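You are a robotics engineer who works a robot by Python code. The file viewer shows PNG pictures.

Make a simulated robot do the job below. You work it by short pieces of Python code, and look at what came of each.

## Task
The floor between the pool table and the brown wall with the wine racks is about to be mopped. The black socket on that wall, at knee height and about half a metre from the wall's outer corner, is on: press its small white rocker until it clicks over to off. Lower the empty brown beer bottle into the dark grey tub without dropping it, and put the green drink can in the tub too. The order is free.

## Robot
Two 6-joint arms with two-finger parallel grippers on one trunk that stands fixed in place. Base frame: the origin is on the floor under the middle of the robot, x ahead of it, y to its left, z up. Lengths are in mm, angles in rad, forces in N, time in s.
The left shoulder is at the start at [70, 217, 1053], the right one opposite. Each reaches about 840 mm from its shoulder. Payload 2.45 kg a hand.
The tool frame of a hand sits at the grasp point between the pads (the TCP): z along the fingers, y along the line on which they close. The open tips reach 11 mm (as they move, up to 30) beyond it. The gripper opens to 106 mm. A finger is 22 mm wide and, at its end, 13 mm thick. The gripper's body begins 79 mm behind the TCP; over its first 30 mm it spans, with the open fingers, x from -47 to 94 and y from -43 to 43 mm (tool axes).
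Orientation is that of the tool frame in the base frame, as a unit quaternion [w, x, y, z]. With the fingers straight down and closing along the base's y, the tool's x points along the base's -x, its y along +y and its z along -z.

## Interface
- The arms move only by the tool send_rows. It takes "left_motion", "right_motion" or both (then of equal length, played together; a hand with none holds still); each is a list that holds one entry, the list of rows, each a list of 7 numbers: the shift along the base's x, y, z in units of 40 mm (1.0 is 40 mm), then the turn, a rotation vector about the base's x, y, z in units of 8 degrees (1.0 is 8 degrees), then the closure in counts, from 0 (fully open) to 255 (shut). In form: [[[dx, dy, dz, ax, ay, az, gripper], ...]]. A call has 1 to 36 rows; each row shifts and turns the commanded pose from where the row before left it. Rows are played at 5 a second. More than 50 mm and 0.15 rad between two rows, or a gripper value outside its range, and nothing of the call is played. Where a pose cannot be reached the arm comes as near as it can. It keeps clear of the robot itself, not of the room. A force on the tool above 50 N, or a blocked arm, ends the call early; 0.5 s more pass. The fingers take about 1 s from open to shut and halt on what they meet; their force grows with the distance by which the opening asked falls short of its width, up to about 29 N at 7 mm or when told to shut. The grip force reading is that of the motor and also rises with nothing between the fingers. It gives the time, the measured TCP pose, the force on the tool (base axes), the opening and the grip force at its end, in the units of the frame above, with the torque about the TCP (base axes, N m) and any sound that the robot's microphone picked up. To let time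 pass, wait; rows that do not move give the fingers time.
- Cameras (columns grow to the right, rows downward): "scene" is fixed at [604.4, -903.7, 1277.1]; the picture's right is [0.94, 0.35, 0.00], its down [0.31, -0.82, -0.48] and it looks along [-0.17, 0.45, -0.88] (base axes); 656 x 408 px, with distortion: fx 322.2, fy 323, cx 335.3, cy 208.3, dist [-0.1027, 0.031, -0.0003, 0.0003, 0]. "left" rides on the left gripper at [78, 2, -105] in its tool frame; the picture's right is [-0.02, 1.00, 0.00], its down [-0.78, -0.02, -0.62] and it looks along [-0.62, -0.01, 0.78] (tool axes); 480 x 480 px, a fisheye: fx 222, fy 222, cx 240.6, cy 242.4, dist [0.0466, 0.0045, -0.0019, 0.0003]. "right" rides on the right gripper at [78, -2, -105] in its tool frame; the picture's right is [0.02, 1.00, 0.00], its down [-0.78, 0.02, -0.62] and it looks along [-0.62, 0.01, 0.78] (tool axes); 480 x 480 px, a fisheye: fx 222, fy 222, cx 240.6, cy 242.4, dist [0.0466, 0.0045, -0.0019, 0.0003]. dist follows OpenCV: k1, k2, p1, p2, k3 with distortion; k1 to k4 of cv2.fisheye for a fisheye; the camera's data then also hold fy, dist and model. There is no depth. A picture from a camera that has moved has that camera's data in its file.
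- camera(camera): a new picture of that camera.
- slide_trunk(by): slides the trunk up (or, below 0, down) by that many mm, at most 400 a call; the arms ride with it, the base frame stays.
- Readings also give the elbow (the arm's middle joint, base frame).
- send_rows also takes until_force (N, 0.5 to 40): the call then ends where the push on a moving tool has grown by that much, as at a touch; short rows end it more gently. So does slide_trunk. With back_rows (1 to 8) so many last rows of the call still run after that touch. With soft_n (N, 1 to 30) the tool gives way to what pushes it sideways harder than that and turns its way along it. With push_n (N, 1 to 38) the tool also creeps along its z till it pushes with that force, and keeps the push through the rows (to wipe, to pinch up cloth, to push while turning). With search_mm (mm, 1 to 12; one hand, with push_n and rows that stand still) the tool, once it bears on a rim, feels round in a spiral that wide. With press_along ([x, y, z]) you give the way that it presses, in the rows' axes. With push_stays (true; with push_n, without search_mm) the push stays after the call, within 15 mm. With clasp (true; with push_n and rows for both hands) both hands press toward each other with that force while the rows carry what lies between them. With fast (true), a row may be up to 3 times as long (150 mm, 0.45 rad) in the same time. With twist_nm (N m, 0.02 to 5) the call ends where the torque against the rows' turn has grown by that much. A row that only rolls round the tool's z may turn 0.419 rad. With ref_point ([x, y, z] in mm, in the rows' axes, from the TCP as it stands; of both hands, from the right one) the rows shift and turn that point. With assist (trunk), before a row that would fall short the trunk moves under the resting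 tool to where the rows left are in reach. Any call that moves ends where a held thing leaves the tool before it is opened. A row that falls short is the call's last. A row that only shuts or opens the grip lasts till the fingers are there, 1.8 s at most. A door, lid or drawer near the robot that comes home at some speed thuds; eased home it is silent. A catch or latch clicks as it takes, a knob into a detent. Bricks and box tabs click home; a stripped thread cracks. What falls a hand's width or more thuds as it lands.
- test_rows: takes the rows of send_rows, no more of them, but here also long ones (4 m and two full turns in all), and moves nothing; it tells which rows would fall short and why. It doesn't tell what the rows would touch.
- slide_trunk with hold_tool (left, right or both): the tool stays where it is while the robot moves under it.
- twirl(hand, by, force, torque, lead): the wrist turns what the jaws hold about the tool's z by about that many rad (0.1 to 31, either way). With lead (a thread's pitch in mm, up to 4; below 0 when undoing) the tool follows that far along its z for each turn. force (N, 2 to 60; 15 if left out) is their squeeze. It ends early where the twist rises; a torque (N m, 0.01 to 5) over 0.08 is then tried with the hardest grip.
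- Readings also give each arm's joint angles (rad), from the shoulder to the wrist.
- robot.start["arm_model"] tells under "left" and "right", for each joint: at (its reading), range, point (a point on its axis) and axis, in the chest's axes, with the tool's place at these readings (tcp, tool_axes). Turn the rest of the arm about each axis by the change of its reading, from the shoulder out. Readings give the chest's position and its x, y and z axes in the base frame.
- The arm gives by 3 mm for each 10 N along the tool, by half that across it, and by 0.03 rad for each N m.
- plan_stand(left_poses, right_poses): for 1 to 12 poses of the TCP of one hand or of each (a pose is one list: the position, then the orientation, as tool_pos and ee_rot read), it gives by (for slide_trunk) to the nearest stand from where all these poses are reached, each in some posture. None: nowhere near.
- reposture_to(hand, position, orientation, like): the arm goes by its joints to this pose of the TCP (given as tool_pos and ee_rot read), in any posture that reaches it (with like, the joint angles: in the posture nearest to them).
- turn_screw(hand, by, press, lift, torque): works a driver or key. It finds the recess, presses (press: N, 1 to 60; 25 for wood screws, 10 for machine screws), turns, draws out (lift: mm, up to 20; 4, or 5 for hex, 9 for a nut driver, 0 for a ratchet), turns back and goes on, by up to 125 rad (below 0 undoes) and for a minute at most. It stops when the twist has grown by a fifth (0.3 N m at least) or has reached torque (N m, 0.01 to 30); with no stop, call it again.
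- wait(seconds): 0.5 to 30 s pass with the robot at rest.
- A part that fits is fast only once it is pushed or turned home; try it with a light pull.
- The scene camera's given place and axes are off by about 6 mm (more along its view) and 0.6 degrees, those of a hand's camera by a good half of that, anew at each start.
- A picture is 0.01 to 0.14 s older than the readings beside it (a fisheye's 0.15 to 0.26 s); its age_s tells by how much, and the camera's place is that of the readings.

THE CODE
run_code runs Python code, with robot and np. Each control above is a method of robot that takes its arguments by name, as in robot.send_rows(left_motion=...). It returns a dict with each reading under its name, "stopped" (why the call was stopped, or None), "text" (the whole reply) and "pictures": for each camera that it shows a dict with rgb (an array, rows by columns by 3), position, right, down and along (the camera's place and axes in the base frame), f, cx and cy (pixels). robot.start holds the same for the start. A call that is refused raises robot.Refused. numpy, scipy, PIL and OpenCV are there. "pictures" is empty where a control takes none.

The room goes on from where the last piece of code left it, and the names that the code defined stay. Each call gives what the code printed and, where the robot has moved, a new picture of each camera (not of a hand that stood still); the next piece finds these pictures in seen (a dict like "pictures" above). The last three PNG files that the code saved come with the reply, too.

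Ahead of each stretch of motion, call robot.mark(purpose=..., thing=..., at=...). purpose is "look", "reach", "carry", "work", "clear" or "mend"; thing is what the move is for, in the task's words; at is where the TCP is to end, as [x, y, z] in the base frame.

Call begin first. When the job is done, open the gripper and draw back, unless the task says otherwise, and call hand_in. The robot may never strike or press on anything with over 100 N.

Request:
begin()

```text
The code runs in /workdir/runs/start0.
clock: 0.0
left_tool_pos: [531.9, 216.8, 620.9]
left_ee_rot: [-0.001, 0.0, 1.0, 0.001]
left_ft_force: [0.5, -0.2, -0.2]
left_wrist_torque: [-0.01, -0.01, -0.01]
left_width: 105.8
left_gripper_force: 0.1
left_joint angles: [0.389, 0.0, 0.0, 1.431, 0.0, -1.819, 0.0]
left_elbow: [208.8, 217.7, 786.6]
right_tool_pos: [308.2, -369.0, 615.0]
right_ee_rot: [-0.001, 0.0, 1.0, 0.001]
right_ft_force: [0.5, -0.9, 0.5]
right_wrist_torque: [-0.01, -0.03, 0.03]
right_width: 106.1
right_gripper_force: 0.1
right_joint angles: [-0.639, 1.344, 0.0, 2.115, 1.035, -1.141, 0.588]
right_elbow: [56.1, -507.3, 980.9]
trunk travel left (down, up): [-525.0, 415.0]
chest position: [1.7, -1.2, 1051.9]
chest axes: [[1.0, -0.0002, -0.0023], [0.0002, 1.0, 0.001], [0.0023, -0.001, 1.0]]
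at 0 s; pictures: scene, right, left
```

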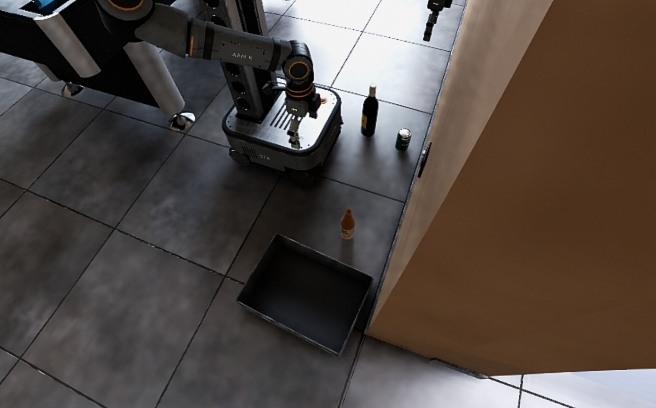

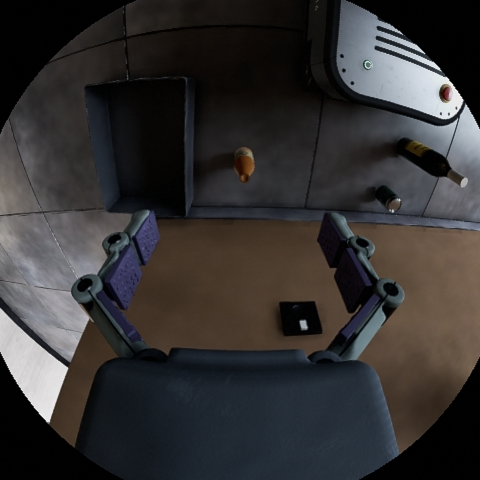

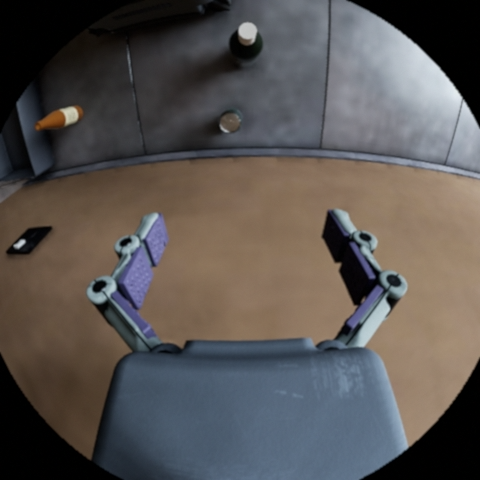

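```python
import cv2, json
from PIL import Image
S=robot.start
print({k:(v if k not in('pictures','text') else None) for k,v in S.items()})
for k,p in S['pictures'].items():
    print(k,{a:(b if a!='rgb' else b.shape) for a,b in p.items()})
    Image.fromarray(p['rgb']).resize((p['rgb'].shape[1]*2,p['rgb'].shape[0]*2),Image.LANCZOS).save(f'{k}_big.png')
```

```text
{'stopped': None, 'text': None, 'clock': 0.0, 'left_tool_pos': [531.9, 216.8, 620.9], 'left_ee_rot': [-0.001, 0.0, 1.0, 0.001], 'left_ft_force': [0.5, -0.2, -0.2], 'left_wrist_torque': [-0.01, -0.01, -0.01], 'left_width': 105.8, 'left_gripper_force': 0.1, 'left_joint angles': [0.389, 0.0, 0.0, 1.431, 0.0, -1.819, 0.0], 'left_elbow': [208.8, 217.7, 786.6], 'right_tool_pos': [308.2, -369.0, 615.0], 'right_ee_rot': [-0.001, 0.0, 1.0, 0.001], 'right_ft_force': [0.5, -0.9, 0.5], 'right_wrist_torque': [-0.01, -0.03, 0.03], 'right_width': 106.1, 'right_gripper_force': 0.1, 'right_joint angles': [-0.639, 1.344, 0.0, 2.115, 1.035, -1.141, 0.588], 'right_elbow': [56.1, -507.3, 980.9], 'trunk travel left (down, up)': [-525.0, 415.0], 'chest position': [1.7, -1.2, 1051.9], 'chest axes': [[1.0, -0.0002, -0.0023], [0.0002, 1.0, 0.001], [0.0023, -0.001, 1.0]], 'pictures': None, 'arm_model': {'left': {'at': [0.38886, 0.0, 0.0, 1.431, 0.0, -1.81863, 0.0], 'range': [[-1.15192, 2.96706], [-0.40143, 2.56563], [0.0, 0.0], [0.03491, 2.51327], [-2.86234, 2.86234], [-2.00713, 0.95993], [-3.00197, 3.00197]], 'point': [[67.6, 148.7, 0.4], [67.6, 217.7, 0.4], [101.6, 217.7, -82.2], [208.4, 217.5, -263.5], [315.7, 217.5, -266.5], [528.0, 217.5, -212.0], [528.2, 217.5, -267.0]], 'axis': [[0.0, -1.0, 0.001], [0.9245, 0.0004, 0.3812], [0.0, 0.0, 0.0], [0.0, -1.0, 0.001], [-0.9686, -0.0002, -0.2487], [0.0, -1.0, 0.001], [-0.0035, 0.001, 1.0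]], 'slides': [False, False, False, False, False, False, False], 'tcp': [528.8, 217.3, -429.0], 'tool_axes': [[-1.0, 0.0, -0.0035], [0.0, 1.0, -0.001], [0.0035, -0.001, -1.0]]}, 'right': {'at': [-0.63862, 1.34321, 0.0, 2.11516, 1.03568, -1.14075, 0.588], 'range': [[-1.15192, 2.96706], [-0.40143, 2.56563], [0.0, 0.0], [0.03491, 2.51327], [-2.86234, 2.86234], [-2.00713, 0.95993], [-3.00197, 3.00197]], 'point': [[67.6, -146.6, 0.7], [67.6, -215.6, 0.8], [55.6, -302.6, -15.3], [51.5, -505.6, -70.5], [138.6, -478.3, -127.0], [304.6, -367.8, -217.9], [304.8, -367.8, -272.9]], 'axis': [[0.0, -1.0, 0.001], [-0.8043, 0.0006, 0.5942], [0.0, 0.0, 0.0], [0.5789, -0.2249, 0.7838], [0.7575, 0.5041, -0.4149], [0.5548, -0.832, 0.0022], [0.0031, -0.0006, -1.0]], 'slides': [False, False, False, False, False, False, False], 'tcp': [305.3, -367.9, -434.9], 'tool_axes': [[-1.0, -0.0001, -0.0031], [-0.0001, 1.0, -0.0006], [0.0031, -0.0006, -1.0]]}}}
scene {'position': array([ 604.4, -903.7, 1277.1]), 'right': array([0.9362, 0.3515, 0.    ]), 'down': array([ 0.3083, -0.821 , -0.4805]), 'along': array([-0.1689,  0.4498, -0.877 ]), 'f': 322.2, 'cx': 335.3, 'cy': 208.3, 'fy': 323.0, 'dist': array([-0.1027,  0.031 , -0.0003,  0.0003,  0.    ]), 'model': 'radial', 'age_s': 0.032, 'rgb': (408, 656, 3)}
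right {'position': array([ 231.2, -372.3,  718.7]), 'right': array([-2.210e-02,  9.998e-01,  9.000e-04]), 'down': array([0.7841, 0.0168, 0.6204]), 'along': array([ 0.6202,  0.0144, -0.7843]), 'f': 222.0, 'cx': 240.6, 'cy': 242.4, 'fy': 222.0, 'dist': array([ 0.0466,  0.0045, -0.0019,  0.0003]), 'model': 'fisheye', 'age_s': 0.208, 'rgb': (480, 480, 3)}
left {'position': array([454.3, 217.6, 725.8]), 'right': array([2.090e-02, 9.998e-01, 1.000e-04]), 'down': array([ 0.7834, -0.0164,  0.6213]), 'along': array([ 0.6212, -0.0128, -0.7835]), 'f': 222.0, 'cx': 240.6, 'cy': 242.4, 'fy': 222.0, 'dist': array([ 0.0466,  0.0045, -0.0019,  0.0003]), 'model': 'fisheye', 'age_s': 0.168, 'rgb': (480, 480, 3)}
at 0 s; pictures: scene_big.png, right_big.png, left_big.png
```

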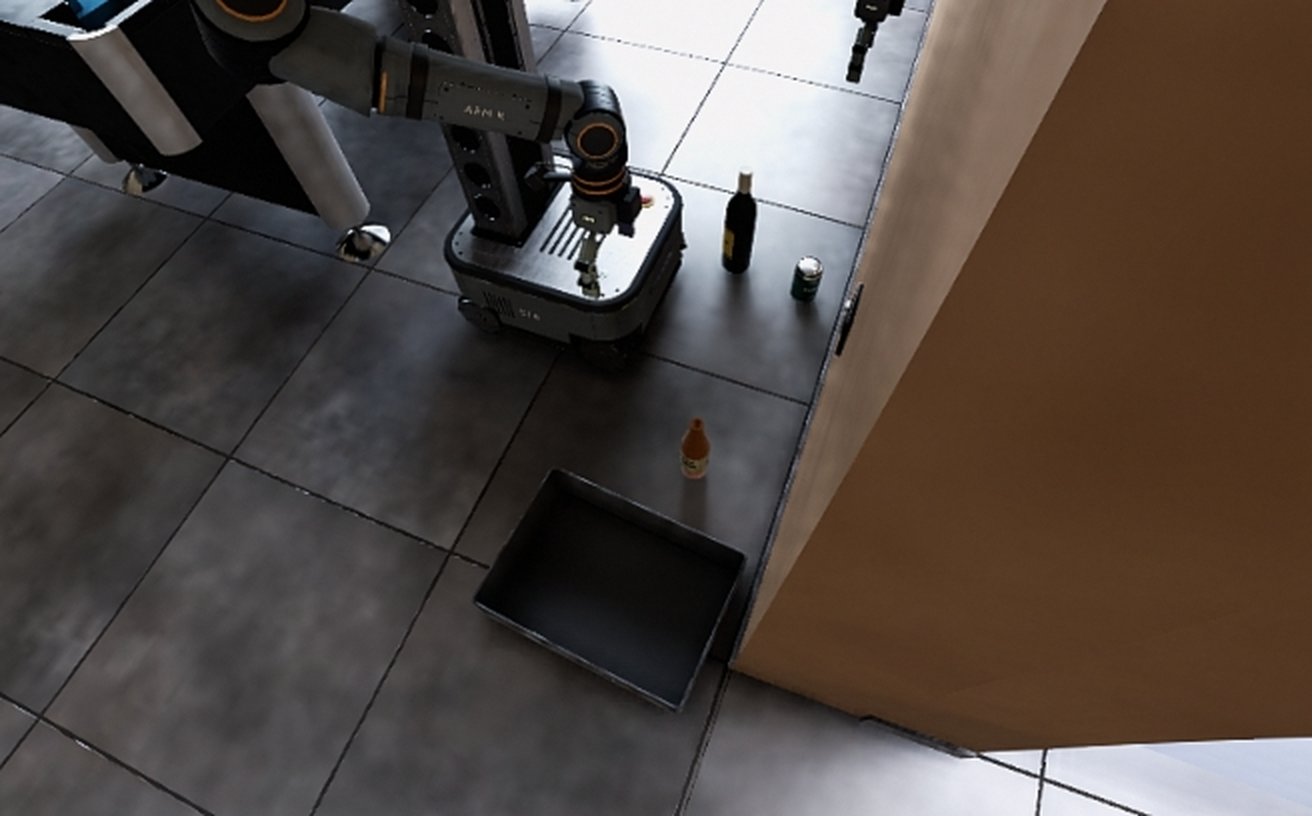

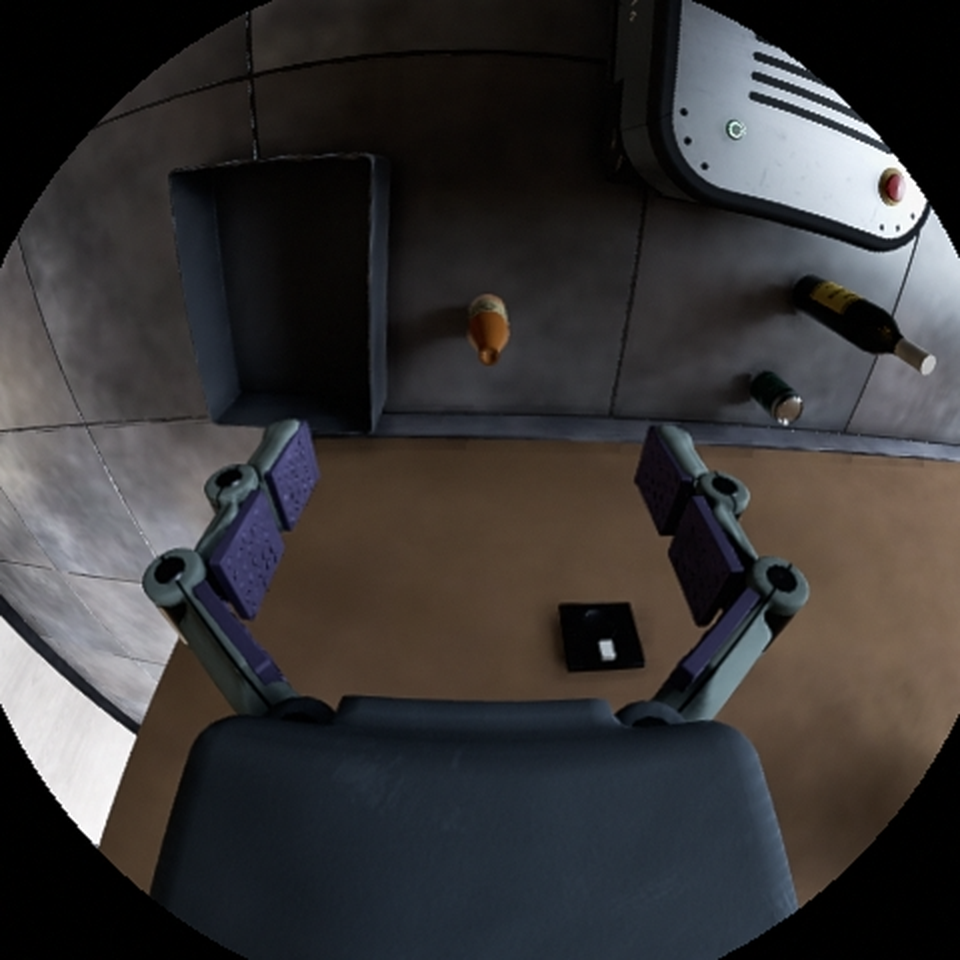

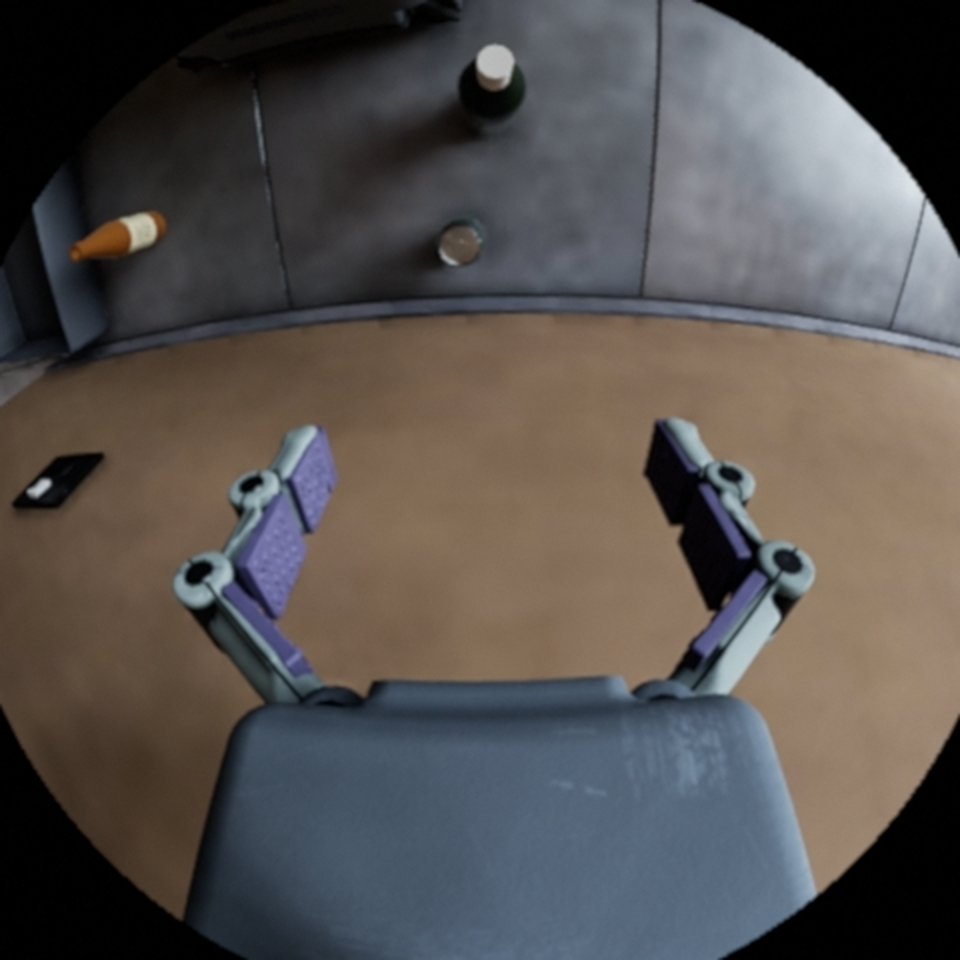

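```python
from scipy.spatial.transform import Rotation as Rot
np.set_printoptions(precision=3,suppress=True,linewidth=160)
def KD(p): return np.array([[p['f'],0,p['cx']],[0,p['fy'],p['cy']],[0,0,1.]]), np.array(p['dist'],float)
def ray(p,u,v):
    K,D=KD(p); pt=np.array([[[u,v]]],float)
    if p['model']=='fisheye':
        x=(u-p['cx'])/p['f']; y=(v-p['cy'])/p['fy']; td=np.hypot(x,y); t=td
        for _ in range(30):
            t=t-(t*(1+D[0]*t**2+D[1]*t**4+D[2]*t**6+D[3]*t**8)-td)/(1+3*D[0]*t**2+5*D[1]*t**4+7*D[2]*t**6+9*D[3]*t**8)
        c=np.array([np.sin(t)*x/max(td,1e-9),np.sin(t)*y/max(td,1e-9),np.cos(t)])
    else:
        n=cv2.undistortPointsIter(pt,K,D,None,None,(3,100,1e-9))[0,0]; c=np.array([n[0],n[1],1.])
    d=c[0]*np.array(p['right'])+c[1]*np.array(p['down'])+c[2]*np.array(p['along'])
    return np.array(p['position'],float), d/np.linalg.norm(d)
def proj(p,X):
    K,D=KD(p); X=np.atleast_2d(np.array(X,float))-p['position']
    c=np.stack([X@p['right'],X@p['down'],X@p['along']],1)
    if p['model']=='fisheye':
        r=np.hypot(c[:,0],c[:,1]); t=np.arctan2(r,c[:,2]); td=t*(1+D[0]*t**2+D[1]*t**4+D[2]*t**6+D[3]*t**8)
        o=np.stack([p['cx']+p['f']*td*c[:,0]/np.maximum(r,1e-9),p['cy']+p['fy']*td*c[:,1]/np.maximum(r,1e-9)],1)
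    else:
        o=cv2.projectPoints(c.reshape(-1,1,3),np.zeros(3),np.zeros(3),K,D)[0].reshape(-1,2)
    return o
def onz(p,u,v,z=0):
    o,d=ray(p,u,v); return o+d*(z-o[2])/d[2]
def tri(*obs):
    A=np.zeros((3,3));b=np.zeros(3);R=[]
    for p,u,v in obs:
        o,d=ray(p,u,v); M=np.eye(3)-np.outer(d,d); A+=M;b+=M@o;R.append((o,M))
    X=np.linalg.solve(A,b); return X,[round(float(np.linalg.norm(M@(X-o))),1) for o,M in R]
def crop(p,u0,v0,u1,v1,s=8,gamma=0.7,pts=None,grid=10):
    im=p['rgb'][v0:v1,u0:u1].astype(float)/255
    im=(im**gamma*255).astype(np.uint8)
    im=cv2.resize(im,None,fx=s,fy=s,interpolation=cv2.INTER_CUBIC)
    im=np.ascontiguousarray(im)
    for u in range((u0//grid+1)*grid,u1,grid):
        x=int((u-u0+.5)*s); cv2.line(im,(x,0),(x,6),(255,255,0),1); cv2.putText(im,str(u),(x-12,18),0,0.35,(255,255,0),1)
    for v in range((v0//grid+1)*grid,v1,grid):
        y=int((v-v0+.5)*s); cv2.line(im,(0,y),(6,y),(255,255,0),1); cv2.putText(im,str(v),(8,y+4),0,0.35,(255,255,0),1)
    if pts is not None:
        for q in proj(p,pts):
            cv2.circle(im,(int((q[0]-u0+.5)*s),int((q[1]-v0+.5)*s)),1,(0,255,0),-1)
    return im
def save(name,*ims):
    h=max(i.shape[0] for i in ims)
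    Image.fromarray(np.hstack([np.pad(i,((0,h-i.shape[0]),(0,4),(0,0))) for i in ims])).save(name)
P0=S['pictures']; sc,r0,l0=P0['scene'],P0['right'],P0['left']
save('a.png',crop(sc,380,115,430,165,9),crop(r0,365,175,415,225,9),crop(l0,205,95,255,145,9))
save('b.png',crop(sc,325,200,375,250,9),crop(r0,220,140,270,190,9),crop(l0,30,95,90,145,9))
save('c.png',crop(sc,400,135,450,185,9),crop(r0,272,292,328,342,9),crop(l0,2,215,58,265,9))
```

```text
at 0 s; pictures: a.png, b.png, c.png
```

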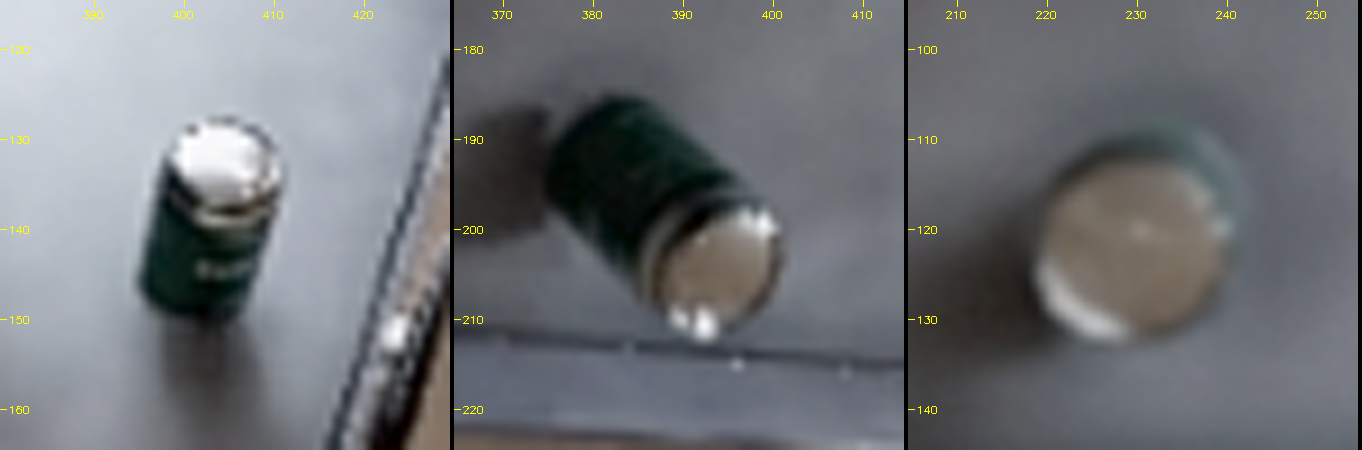

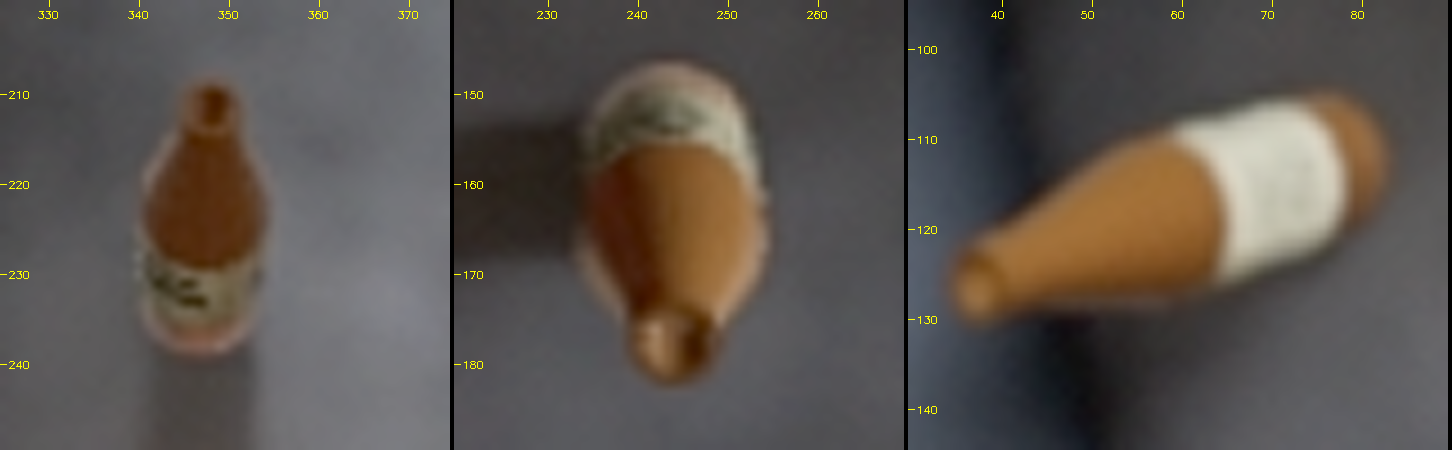

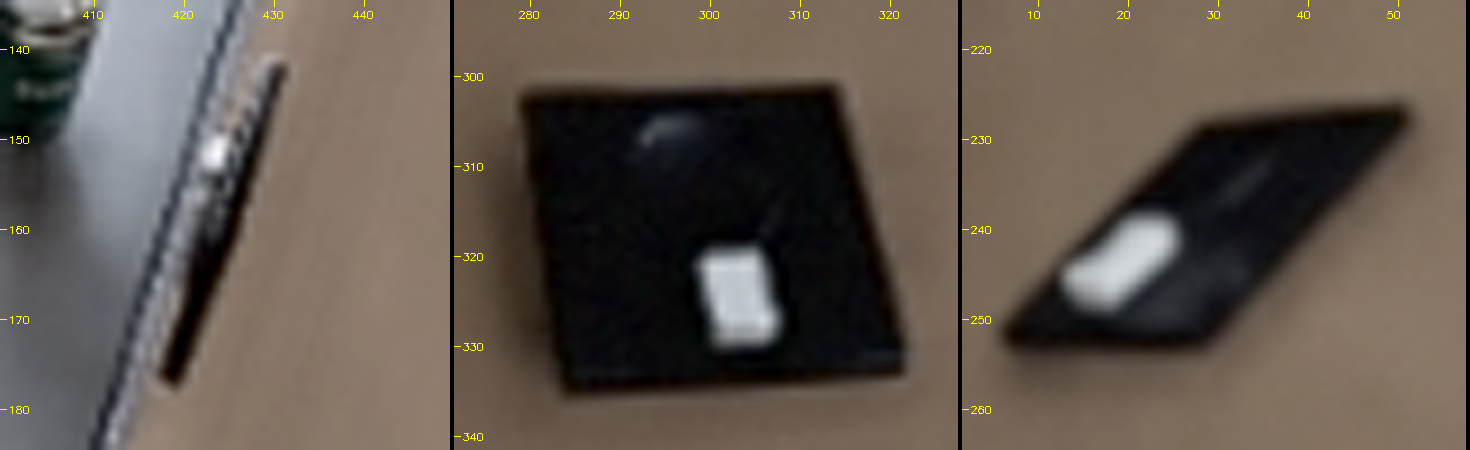

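```python
print('can top',tri((sc,404.4,132.5),(r0,394,204.3),(l0,229.3,122.2)))
print('bottle top',tri((sc,348,211.7),(r0,243.8,177.8),(l0,37.6,126.3)))
print('rocker',tri((sc,423.3,151.3),(r0,303.2,324.3),(l0,19.2,243.5)), tri((r0,303.2,324.3),(l0,19.2,243.5)))
print('wine top',tri((sc,372.6,86.6),(r0,464,182),(l0,247,31)))
print('plate corners')
for a,b in [((279,302),(28,228.5)),((314,301),(51,226.5)),((322,333),(29,253)),((284,335.5),(6,253))]:
    print(tri((r0,*a),(l0,*b)))
print('skirt floor line')
for uv in [(200,206),(250,206),(305,208),(420,215),(475,222)]: print(onz(r0,*uv))
for uv in [(100,161),(145,153),(240,147),(320,149),(445,165)]: print(onz(l0,*uv))
for uv in [(365,332),(404,202),(431,114),(449,51)]: print(onz(sc,*uv))
save('a.png',crop(sc,225,220,390,370,6,0.55))
save('b.png',crop(r0,70,65,215,235,6,0.5))
save('c.png',crop(sc,205,60,390,200,6,0.55))
```

```text
can top (array([538.661, 188.994, 107.362]), [10.4, 8.7, 3.0])
bottle top (array([ 444.702, -352.967,  195.868]), [6.6, 8.0, 2.4])
rocker (array([ 638.452, -222.887,  485.831]), [9.3, 9.3, 1.0]) (array([ 641.326, -229.731,  479.884]), [1.2, 1.2])
wine top (array([348.279, 232.854, 298.379]), [6.4, 6.2, 2.4])
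plate corners
(array([ 648.806, -274.083,  413.671]), [1.7, 1.7])
(array([ 648.257, -188.602,  413.72 ]), [1.6, 1.6])
(array([ 652.535, -186.934,  497.056]), [0.3, 0.3])
(array([ 651.979, -272.145,  498.371]), [0.4, 0.4])
skirt floor line
[ 630.606 -513.512    0.   ]
[ 628.    -328.288    0.   ]
[ 628.435 -119.197    0.   ]
[622.057 458.543   0.   ]
[626.193 947.334   0.   ]
[ 637.085 -303.07     0.   ]
[ 632.347 -113.357    0.   ]
[635.209 212.007   0.   ]
[636.046 480.014   0.   ]
[ 631.807 1075.201    0.   ]
[ 650.882 -707.832    0.   ]
[ 642.054 -107.11     0.   ]
[643.348 487.316   0.   ]
[ 640.068 1093.132    0.   ]
at 0 s; pictures: a.png, b.png, c.png
```

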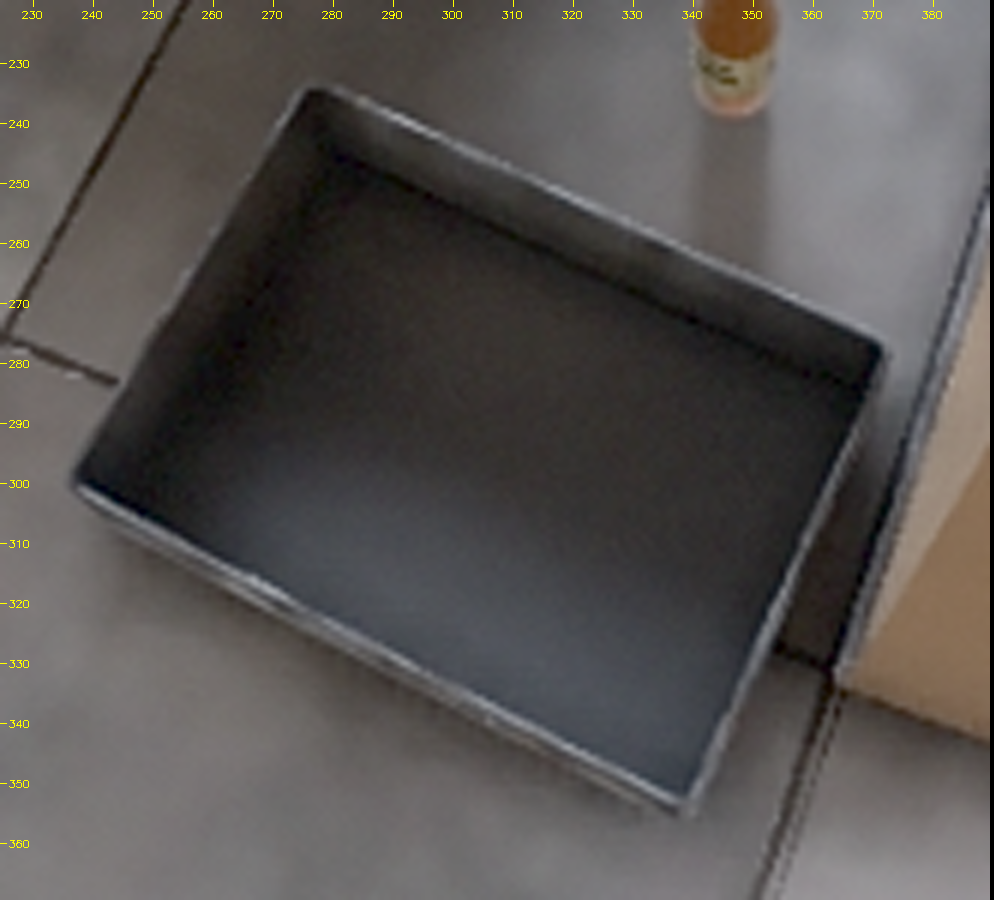

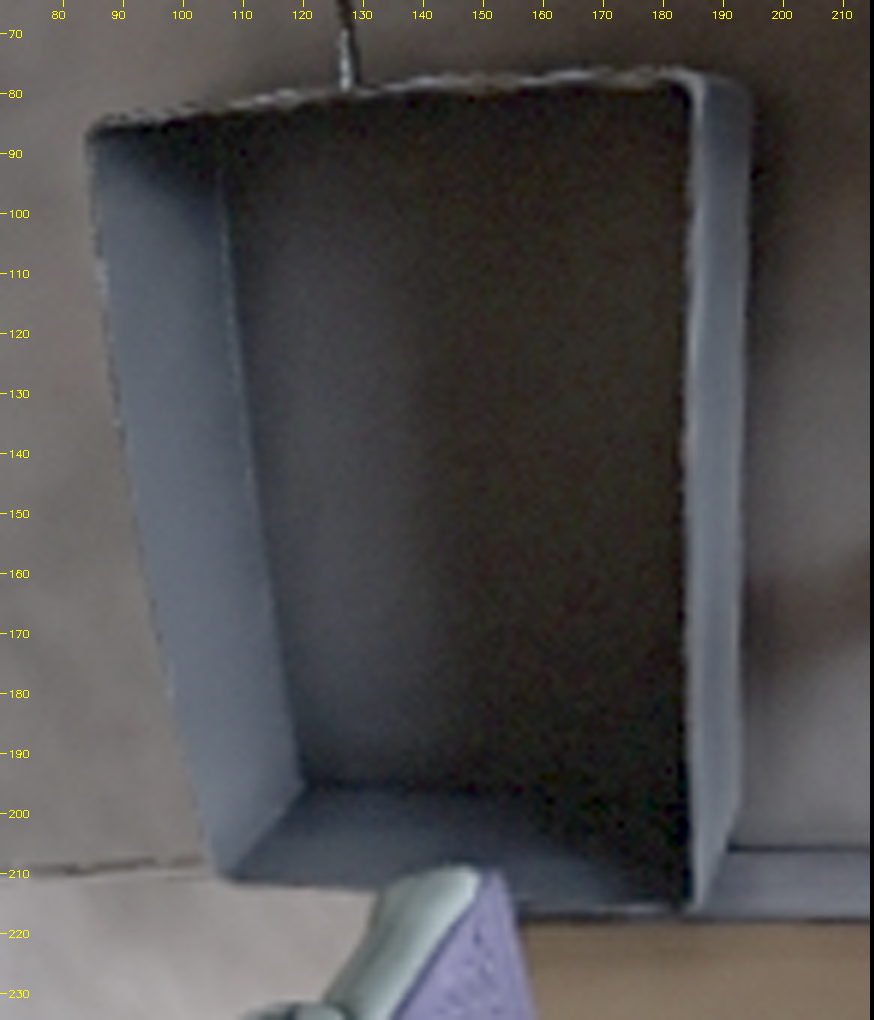

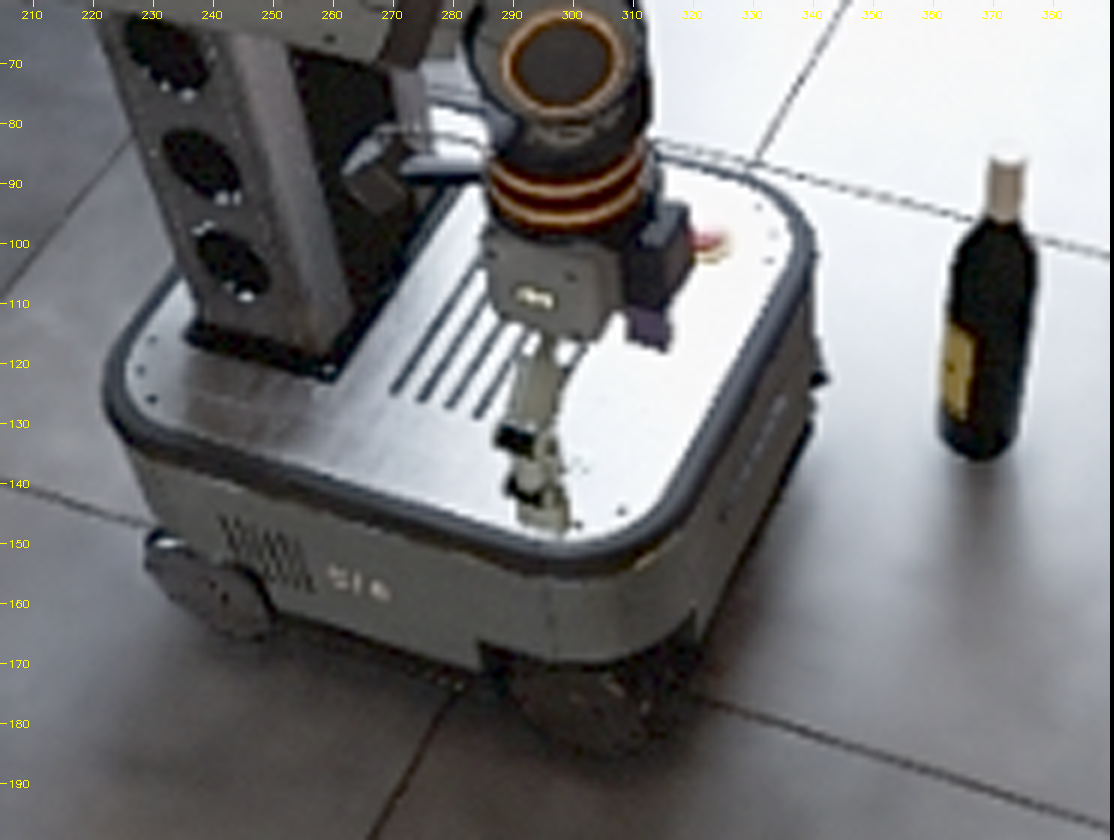

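```python
for a,b in [((276,233.5),(186,76.5)),((372.5,277),(185,216)),((339,355),(106,211)),((236.5,300),(84.5,86))]:
    print('tub',tri((sc,*a),(r0,*b)))
print('can top',tri((r0,394,204.3),(l0,229.3,122.2)))
print('bottle top',tri((r0,243.8,177.8),(l0,37.6,126.3)))
print('wine top',tri((r0,464,182),(l0,247,31)))
print('estop',tri((sc,322.5,100),(r0,447,93)))
print('tub floor',onz(r0,120,195,3),onz(r0,106,97,3),onz(r0,194,85,0),onz(r0,192.5,198,0))
qd=[0,0,1,0]
for name,kw in [('R can',dict(right_poses=[[538,189,90]+qd])),('L can',dict(left_poses=[[538,189,90]+qd])),('R bottle',dict(right_poses=[[443,-353,170]+qd])),('R tub',dict(right_poses=[[400,-620,90]+qd])),('L tub',dict(left_poses=[[350,-580,90]+qd]))]:
    try: print(name, robot.plan_stand(**kw)['text'])
    except Exception as e: print(name,'ERR',e)
```

```text
tub (array([ 197.913, -501.971,  123.871]), [6.2, 6.2])
tub (array([ 606.319, -537.375,  120.237]), [7.2, 7.2])
tub (array([ 584.716, -829.272,  113.398]), [4.8, 4.8])
tub (array([ 177.93 , -789.019,  127.706]), [5.4, 5.4])
can top (array([536.711, 186.608,  99.782]), [2.7, 2.7])
bottle top (array([ 445.029, -359.718,  187.054]), [2.1, 2.1])
wine top (array([344.978, 231.541, 299.219]), [3.3, 3.3])
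estop (array([126.745, 191.697, 178.602]), [2.2, 2.2])
tub floor [ 575.157 -827.072    3.   ] [ 213.619 -802.657    3.   ] [ 211.766 -509.338    0.   ] [ 597.166 -538.795    0.   ]
R can by: None
L can by: -400.0
R bottle by: -400.0
R tub by: -500.0
L tub by: None
at 0 s; pictures: scene
```

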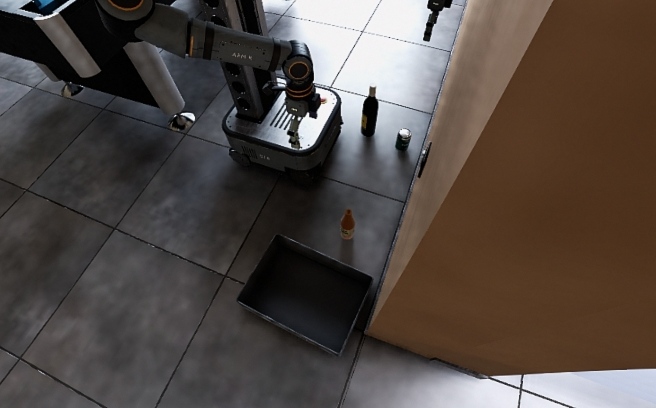

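```python
from scipy.optimize import least_squares
AM=S['arm_model']
CH0=np.array(S['chest position']); CA=np.array(S['chest axes']).T
def fk(h,q,dz=0):
    m=AM[h]; R=np.eye(3); t=np.zeros(3); pts=[]
    for i in range(7):
        p=np.array(m['point'][i]); a=np.array(m['axis'][i]); pts.append(R@p+t)
        if np.linalg.norm(a)<.5: continue
        Ri=Rot.from_rotvec(a/np.linalg.norm(a)*(q[i]-m['at'][i])).as_matrix()
        t=R@(p-Ri@p)+t; R=R@Ri
    tcp=R@np.array(m['tcp'])+t; Rt=R@np.array(m['tool_axes']).T
    c=CH0+[0,0,dz]
    return CA@tcp+c, CA@Rt, np.array([CA@p+c for p in pts])
IDX=[0,1,3,4,5,6]
def ik(h,pos,Rm,dz,q0):
    rg=np.array(AM[h]['range'])[IDX]
    def full(x):
        q=np.zeros(7); q[IDX]=x; return q
    def f(x):
        p,R,_=fk(h,full(x),dz)
        return np.r_[(p-pos)/200,Rot.from_matrix(R@Rm.T).as_rotvec()]
    x0=np.clip(np.array(q0)[IDX],rg[:,0]+1e-3,rg[:,1]-1e-3)
    s=least_squares(f,x0,bounds=(rg[:,0],rg[:,1]),max_nfev=60)
    marg=np.minimum(s.x-rg[:,0],rg[:,1]-s.x)
    return full(s.x),np.linalg.norm(s.fun),marg.min()
RD=np.diag([-1.,1,-1])
def ori(yaw,tilt,roll=0):
    # fingers lean by tilt (deg) from straight down toward heading yaw
    return Rot.from_euler('z',yaw,degrees=True).as_matrix()@Rot.from_euler('y',-tilt,degrees=True).as_matrix()@RD@Rot.from_euler('z',roll,degrees=True).as_matrix()
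def quat(R):
    q=Rot.from_matrix(R).as_quat(); return [float(q[3]),float(q[0]),float(q[1]),float(q[2])]
def Rq(q): return Rot.from_quat([q[1],q[2],q[3],q[0]]).as_matrix()
print(fk('right',S['right_joint angles'])); print(fk('left',S['left_joint angles']))
import time; t0=time.time()
can=np.array([537,187,70.])
for dz in (-520,-480,-440):
  for yaw in (50,60,70,80,90):
    for tilt in (40,50,60,70):
        q,e,m=ik('right',can,ori(yaw,tilt,0),dz,[0.6,-0.2,0,0.7,1.0,-0.5,0])
        q2,e2,m2=ik('right',can,ori(yaw,tilt,180),dz,[0.6,-0.2,0,0.7,1.0,-0.5,2])
        if e<1e-3 or e2<1e-3: print(dz,yaw,tilt,q,round(e,3),round(m,2),'|',q2[-1].round(2),round(e2,3))
print(time.time()-t0)
```

```text
(array([ 305.865, -369.099,  615.915]), array([[-1.   , -0.001,  0.001],
       [-0.001,  1.   , -0.001],
       [-0.001, -0.001, -1.   ]]), array([[  69.272, -147.814, 1052.298],
       [  69.259, -216.814, 1052.329],
       [  57.239, -303.812, 1036.229],
       [  53.046, -506.793,  980.966],
       [ 139.989, -479.465,  924.237],
       [ 305.725, -368.916,  832.916],
       [ 305.783, -368.937,  777.916]]))
(array([529.537, 216.423, 621.965]), array([[-1.   ,  0.   ,  0.001],
       [ 0.   ,  1.   , -0.   ],
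       [-0.001, -0.   , -1.   ]]), array([[  69.331,  147.486, 1052.293],
       [  69.344,  216.486, 1052.362],
       [ 103.166,  216.562,  969.689],
       [ 209.574,  216.522,  788.158],
       [ 316.868,  216.503,  784.926],
       [ 529.286,  216.406,  838.967],
       [ 529.347,  216.461,  783.967]]))
-520 70 70 [ 0.356 -0.4    0.     0.79   1.017 -0.861 -1.764] 0.0 0.0 | 1.38 0.0
-520 80 60 [ 0.49  -0.4    0.     0.71   0.772 -0.997 -1.623] 0.0 0.0 | 1.52 0.0
-520 80 70 [ 0.564 -0.348  0.     0.499  1.119 -0.969 -1.897] 0.0 0.05 | 1.24 0.0
-480 70 70 [ 0.583 -0.353  0.     0.3    1.362 -0.753 -2.122] 0.0 0.05 | 1.02 0.0
-440 60 60 [ 0.681 -0.399  0.     0.053  1.51  -0.45  -2.231] 0.0 0.0 | 0.91 0.0
2.247492551803589
at 0 s; pictures: none, as the robot has not moved
```

```python
res=[]
can=np.array([535,184,72.])
for dz in (-520,-500,-480,-460):
  for yaw in range(55,100,5):
    for tilt in range(45,90,5):
        q,e,m=ik('right',can,ori(yaw,tilt,180),dz,[0.6,-0.3,0,0.5,1.0,-0.8,1.3])
        if e<1e-3:
            res.append((dz,yaw,tilt,q,m)); _,_,pts=fk('right',q,dz)
            print(dz,yaw,tilt,q,round(m,2),'elb',pts[3].round(),'wr',pts[5].round())
```

```text
-520 60 85 [ 0.323 -0.382  0.     0.643  1.612 -0.792  0.878] 0.02 elb [ 185. -106.  280.] wr [427.  -3.  91.]
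-520 65 80 [ 0.333 -0.378  0.     0.708  1.378 -0.822  1.085] 0.02 elb [ 188. -107.  281.] wr [445. -10. 110.]
-520 65 85 [ 0.412 -0.354  0.     0.527  1.608 -0.865  0.878] 0.05 elb [ 208. -114.  288.] wr [444. -12.  91.]
-520 70 70 [ 0.334 -0.4    0.     0.83   0.999 -0.876  1.394] 0.0 elb [ 187. -101.  283.] wr [465.  -8. 146.]
-520 70 75 [ 0.367 -0.375  0.     0.732  1.19  -0.876  1.24 ] 0.03 elb [ 196. -108.  284.] wr [463. -13. 128.]
-520 70 80 [ 0.425 -0.351  0.     0.588  1.397 -0.893  1.06 ] 0.05 elb [ 211. -115.  290.] wr [462. -17. 110.]
-520 70 85 [ 0.585 -0.326  0.     0.258  1.681 -0.941  0.781] 0.08 elb [ 250. -121.  314.] wr [461. -19.  91.]
-520 75 65 [ 0.394 -0.399  0.     0.805  0.866 -0.95   1.48 ] 0.0 elb [ 202. -101.  291.] wr [484.  -6. 164.]
-520 75 70 [ 0.418 -0.373  0.     0.722  1.039 -0.939  1.347] 0.03 elb [ 209. -108.  291.] wr [482. -13. 146.]
-520 75 75 [ 0.465 -0.349  0.     0.598  1.226 -0.939  1.191] 0.05 elb [ 221. -115.  296.] wr [481. -18. 128.]
-520 75 80 [ 0.57  -0.325  0.     0.367  1.457 -0.955  0.975] 0.08 elb [ 246. -122.  311.] wr [480. -22. 110.]
-520 80 60 [ 0.466 -0.401  0.     0.754  0.758 -1.017  1.532] 0.0 elb [ 219. -101.  301.] wr [502.  -1. 180.]
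-520 80 65 [ 0.486 -0.374  0.     0.681  0.916 -1.     1.416] 0.03 elb [ 225. -108.  301.] wr [501. -10. 164.]
-520 80 70 [ 0.527 -0.349  0.     0.568  1.089 -0.989  1.278] 0.05 elb [ 235. -115.  305.] wr [500. -17. 146.]
-520 80 75 [ 0.625 -0.324  0.     0.348  1.307 -0.984  1.079] 0.08 elb [ 258. -122.  321.] wr [499. -22. 128.]
-520 85 60 [ 0.569 -0.378  0.     0.607  0.815 -1.051  1.454] 0.02 elb [ 243. -107.  315.] wr [519.  -3. 180.]
-520 85 65 [ 0.611 -0.351  0.     0.493  0.981 -1.032  1.325] 0.05 elb [ 254. -114.  320.] wr [518. -12. 164.]
-520 90 55 [ 0.674 -0.383  0.     0.486  0.736 -1.08   1.462] 0.02 elb [ 265. -106.  335.] wr [535.   6. 196.]
-520 90 60 [ 0.742 -0.355  0.     0.329  0.913 -1.044  1.322] 0.05 elb [ 280. -113.  347.] wr [535.  -4. 180.]
-500 55 85 [ 0.369 -0.384  0.     0.481  1.841 -0.739  0.646] 0.02 elb [ 196. -105.  306.] wr [411.   7.  91.]
-500 60 80 [ 0.343 -0.382  0.     0.607  1.537 -0.733  0.925] 0.02 elb [ 190. -106.  302.] wr [428.  -1. 110.]
-500 60 85 [ 0.487 -0.356  0.     0.312  1.847 -0.816  0.632] 0.05 elb [ 226. -113.  320.] wr [427.  -3.  91.]
-500 65 75 [ 0.358 -0.379  0.     0.663  1.295 -0.771  1.135] 0.02 elb [ 194. -107.  304.] wr [446.  -6. 128.]
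-500 65 80 [ 0.438 -0.354  0.     0.481  1.545 -0.806  0.908] 0.05 elb [ 214. -114.  312.] wr [445. -10. 110.]
-500 70 70 [ 0.397 -0.378  0.     0.676  1.105 -0.829  1.284] 0.02 elb [ 204. -107.  309.] wr [465.  -8. 146.]
-500 70 75 [ 0.455 -0.353  0.     0.531  1.325 -0.839  1.092] 0.05 elb [ 219. -114.  314.] wr [463. -13. 128.]
-500 75 65 [ 0.455 -0.378  0.     0.652  0.956 -0.892  1.384] 0.02 elb [ 217. -107.  317.] wr [484.  -6. 164.]
-500 75 70 [ 0.503 -0.352  0.     0.527  1.155 -0.885  1.217] 0.05 elb [ 230. -114.  322.] wr [482. -13. 146.]
-500 80 60 [ 0.531 -0.38   0.     0.593  0.839 -0.947  1.444] 0.02 elb [ 235. -106.  329.] wr [502.  -1. 180.]
-500 80 65 [ 0.576 -0.354  0.     0.473  1.024 -0.93   1.293] 0.05 elb [ 246. -114.  334.] wr [501. -10. 164.]
-500 85 55 [ 0.63  -0.385  0.     0.487  0.748 -0.984  1.47 ] 0.02 elb [ 256. -105.  347.] wr [519.   7. 196.]
-500 85 60 [ 0.693 -0.357  0.     0.336  0.94  -0.951  1.314] 0.04 elb [ 270. -113.  357.] wr [519.  -3. 180.]
-500 90 50 [ 0.832 -0.388  0.     0.191  0.74  -0.942  1.418] 0.01 elb [ 293. -104.  389.] wr [535.  18. 212.]
-480 55 80 [ 0.403 -0.383  0.     0.42   1.805 -0.672  0.664] 0.02 elb [ 205. -106.  330.] wr [412.   9. 110.]
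-480 60 75 [ 0.377 -0.382  0.     0.548  1.47  -0.673  0.965] 0.02 elb [ 198. -106.  326.] wr [430.   2. 128.]
-480 65 70 [ 0.396 -0.381  0.     0.594  1.218 -0.717  1.179] 0.02 elb [ 203. -106.  329.] wr [449.  -1. 146.]
-480 65 75 [ 0.488 -0.355  0.     0.391  1.505 -0.743  0.918] 0.05 elb [ 226. -113.  340.] wr [446.  -6. 128.]
-480 70 65 [ 0.442 -0.381  0.     0.593  1.028 -0.775  1.324] 0.02 elb [ 214. -106.  335.] wr [468.  -1. 164.]
-480 70 70 [ 0.509 -0.355  0.     0.434  1.274 -0.776  1.107] 0.05 elb [ 231. -113.  343.] wr [465.  -8. 146.]
-480 75 60 [ 0.511 -0.382  0.     0.548  0.885 -0.833  1.415] 0.02 elb [ 230. -106.  346.] wr [486.   2. 180.]
-480 75 65 [ 0.57  -0.356  0.     0.403  1.109 -0.817  1.223] 0.05 elb [ 245. -113.  353.] wr [484.  -6. 164.]
-480 80 55 [ 0.606 -0.385  0.     0.45   0.782 -0.873  1.46 ] 0.02 elb [ 251. -105.  363.] wr [504.   9. 196.]
-480 80 60 [ 0.704 -0.357  0.     0.236  1.032 -0.828  1.244] 0.04 elb [ 272. -113.  379.] wr [502.  -1. 181.]
-460 55 75 [ 0.575 -0.378  0.     0.116  1.974 -0.633  0.494] 0.02 elb [ 245. -107.  376.] wr [415.  12. 128.]
-460 60 70 [ 0.435 -0.382  0.     0.445  1.431 -0.608  0.984] 0.02 elb [ 213. -106.  354.] wr [433.   7. 146.]
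-460 65 65 [ 0.459 -0.382  0.     0.483  1.164 -0.652  1.208] 0.02 elb [ 218. -106.  358.] wr [452.   6. 164.]
-460 70 60 [ 0.518 -0.383  0.     0.456  0.977 -0.706  1.347] 0.02 elb [ 232. -106.  367.] wr [471.   7. 180.]
-460 75 55 [ 0.618 -0.385  0.     0.351  0.861 -0.741  1.413] 0.02 elb [ 253. -105.  385.] wr [489.  12. 196.]
at 0 s; pictures: none, as the robot has not moved
```

```python
for yaw,tilt in [(75,65),(80,60),(80,65),(75,70),(85,57)]:
    print(yaw,tilt,robot.plan_stand(right_poses=[[535,184,72]+quat(ori(yaw,tilt,180))])['text'])
for pos in [(400,-690),(370,-700),(420,-660),(350,-720)]:
  for yaw in (-15,-30,-45,-60):
    q,e,m=ik('right',np.array([*pos,76.]),ori(yaw,62,180),-500,[0.2,0.8,0,0.7,1.0,-0.8,2.3])
    print(pos,yaw,q,round(e,3),round(m,2),fk('right',q,-500)[2][[3,5]].round().tolist())
T=np.array(S['right_tool_pos']);R=Rq(S['right_ee_rot'])
pts=[T+R@np.array([x,0,z]) for x in (-70,-47,0,47,94) for z in (0,-79,-109,-140,-162,-217)]
def rings(c,prof,n=24): return [[c[0]+r*np.cos(a),c[1]+r*np.sin(a),z] for z,r in prof for a in np.linspace(0,2*np.pi,n,endpoint=False)]
save('a.png',crop(sc,250,40,340,160,8,0.6,pts))
bp=rings((443,-358),[(0,27),(100,27),(188,11)])
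save('b.png',crop(sc,325,200,375,250,9,pts=bp),crop(r0,220,140,270,190,9,pts=bp),crop(l0,30,95,90,145,9,pts=bp))
cp=rings((537,187),[(0,30),(102,28)])
save('c.png',crop(sc,380,115,430,165,9,pts=cp),crop(r0,365,175,415,225,9,pts=cp),crop(l0,205,95,255,145,9,pts=cp))
```

```text
75 65 by: None
80 60 by: None
80 65 by: None
75 70 by: None
85 57 by: None
(400, -690) -15 [-0.241  0.935  0.     0.794  2.862 -0.46   1.27 ] 0.075 0.0 [[56.0, -456.0, 374.0], [224.0, -655.0, 181.0]]
(400, -690) -30 [-0.434  0.949  0.     1.122  1.517  0.174  2.85 ] 0.0 0.15 [[23.0, -459.0, 383.0], [234.0, -594.0, 178.0]]
(400, -690) -45 [-0.392  0.893  0.     1.23   2.502  0.412  1.927] 0.0 0.36 [[25.0, -449.0, 369.0], [265.0, -554.0, 178.0]]
(400, -690) -60 [-0.267  0.799  0.     1.245  2.664  0.69   1.756] 0.0 0.2 [[43.0, -430.0, 344.0], [304.0, -524.0, 178.0]]
(370, -700) -15 [-0.211  0.933  0.     0.649  2.862 -0.617  1.242] 0.113 0.0 [[61.0, -456.0, 373.0], [194.0, -677.0, 177.0]]
(370, -700) -30 [-0.546  0.998  0.     1.141  1.453  0.24   3.002] 0.008 0.0 [[11.0, -467.0, 399.0], [205.0, -602.0, 179.0]]
(370, -700) -45 [-0.508  0.953  0.     1.253  2.401  0.419  2.132] 0.0 0.46 [[11.0, -459.0, 387.0], [235.0, -564.0, 178.0]]
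(370, -700) -60 [-0.385  0.865  0.     1.286  2.664  0.685  1.872] 0.0 0.2 [[24.0, -443.0, 362.0], [274.0, -534.0, 178.0]]
(420, -660) -15 [-0.307  0.938  0.     0.978  2.862 -0.298  1.305] 0.079 0.0 [[44.0, -457.0, 376.0], [247.0, -622.0, 185.0]]
(420, -660) -30 [-0.419  0.916  0.     1.214  2.017  0.196  2.306] 0.0 0.7 [[22.0, -453.0, 375.0], [254.0, -564.0, 178.0]]
(420, -660) -45 [-0.354  0.838  0.     1.296  2.567  0.48   1.787] 0.0 0.3 [[28.0, -438.0, 355.0], [285.0, -524.0, 178.0]]
(420, -660) -60 [-0.222  0.731  0.     1.291  2.641  0.754  1.687] 0.0 0.21 [[49.0, -415.0, 330.0], [324.0, -494.0, 178.0]]
(350, -720) -15 [-0.112  0.913  0.     0.438  2.862 -0.774  1.169] 0.09 0.0 [[78.0, -452.0, 368.0], [167.0, -693.0, 171.0]]
(350, -720) -30 [-0.594  1.028  0.     1.127  1.501  0.264  3.002] 0.049 0.0 [[8.0, -472.0, 408.0], [190.0, -613.0, 182.0]]
(350, -720) -45 [-0.551  0.987  0.     1.205  2.284  0.384  2.306] 0.0 0.58 [[8.0, -465.0, 397.0], [215.0, -584.0, 178.0]]
(350, -720) -60 [-0.44   0.914  0.     1.255  2.654  0.639  1.959] 0.0 0.21 [[19.0, -452.0, 375.0], [254.0, -554.0, 178.0]]
at 0 s; pictures: scene, a.png, b.png, c.png
```

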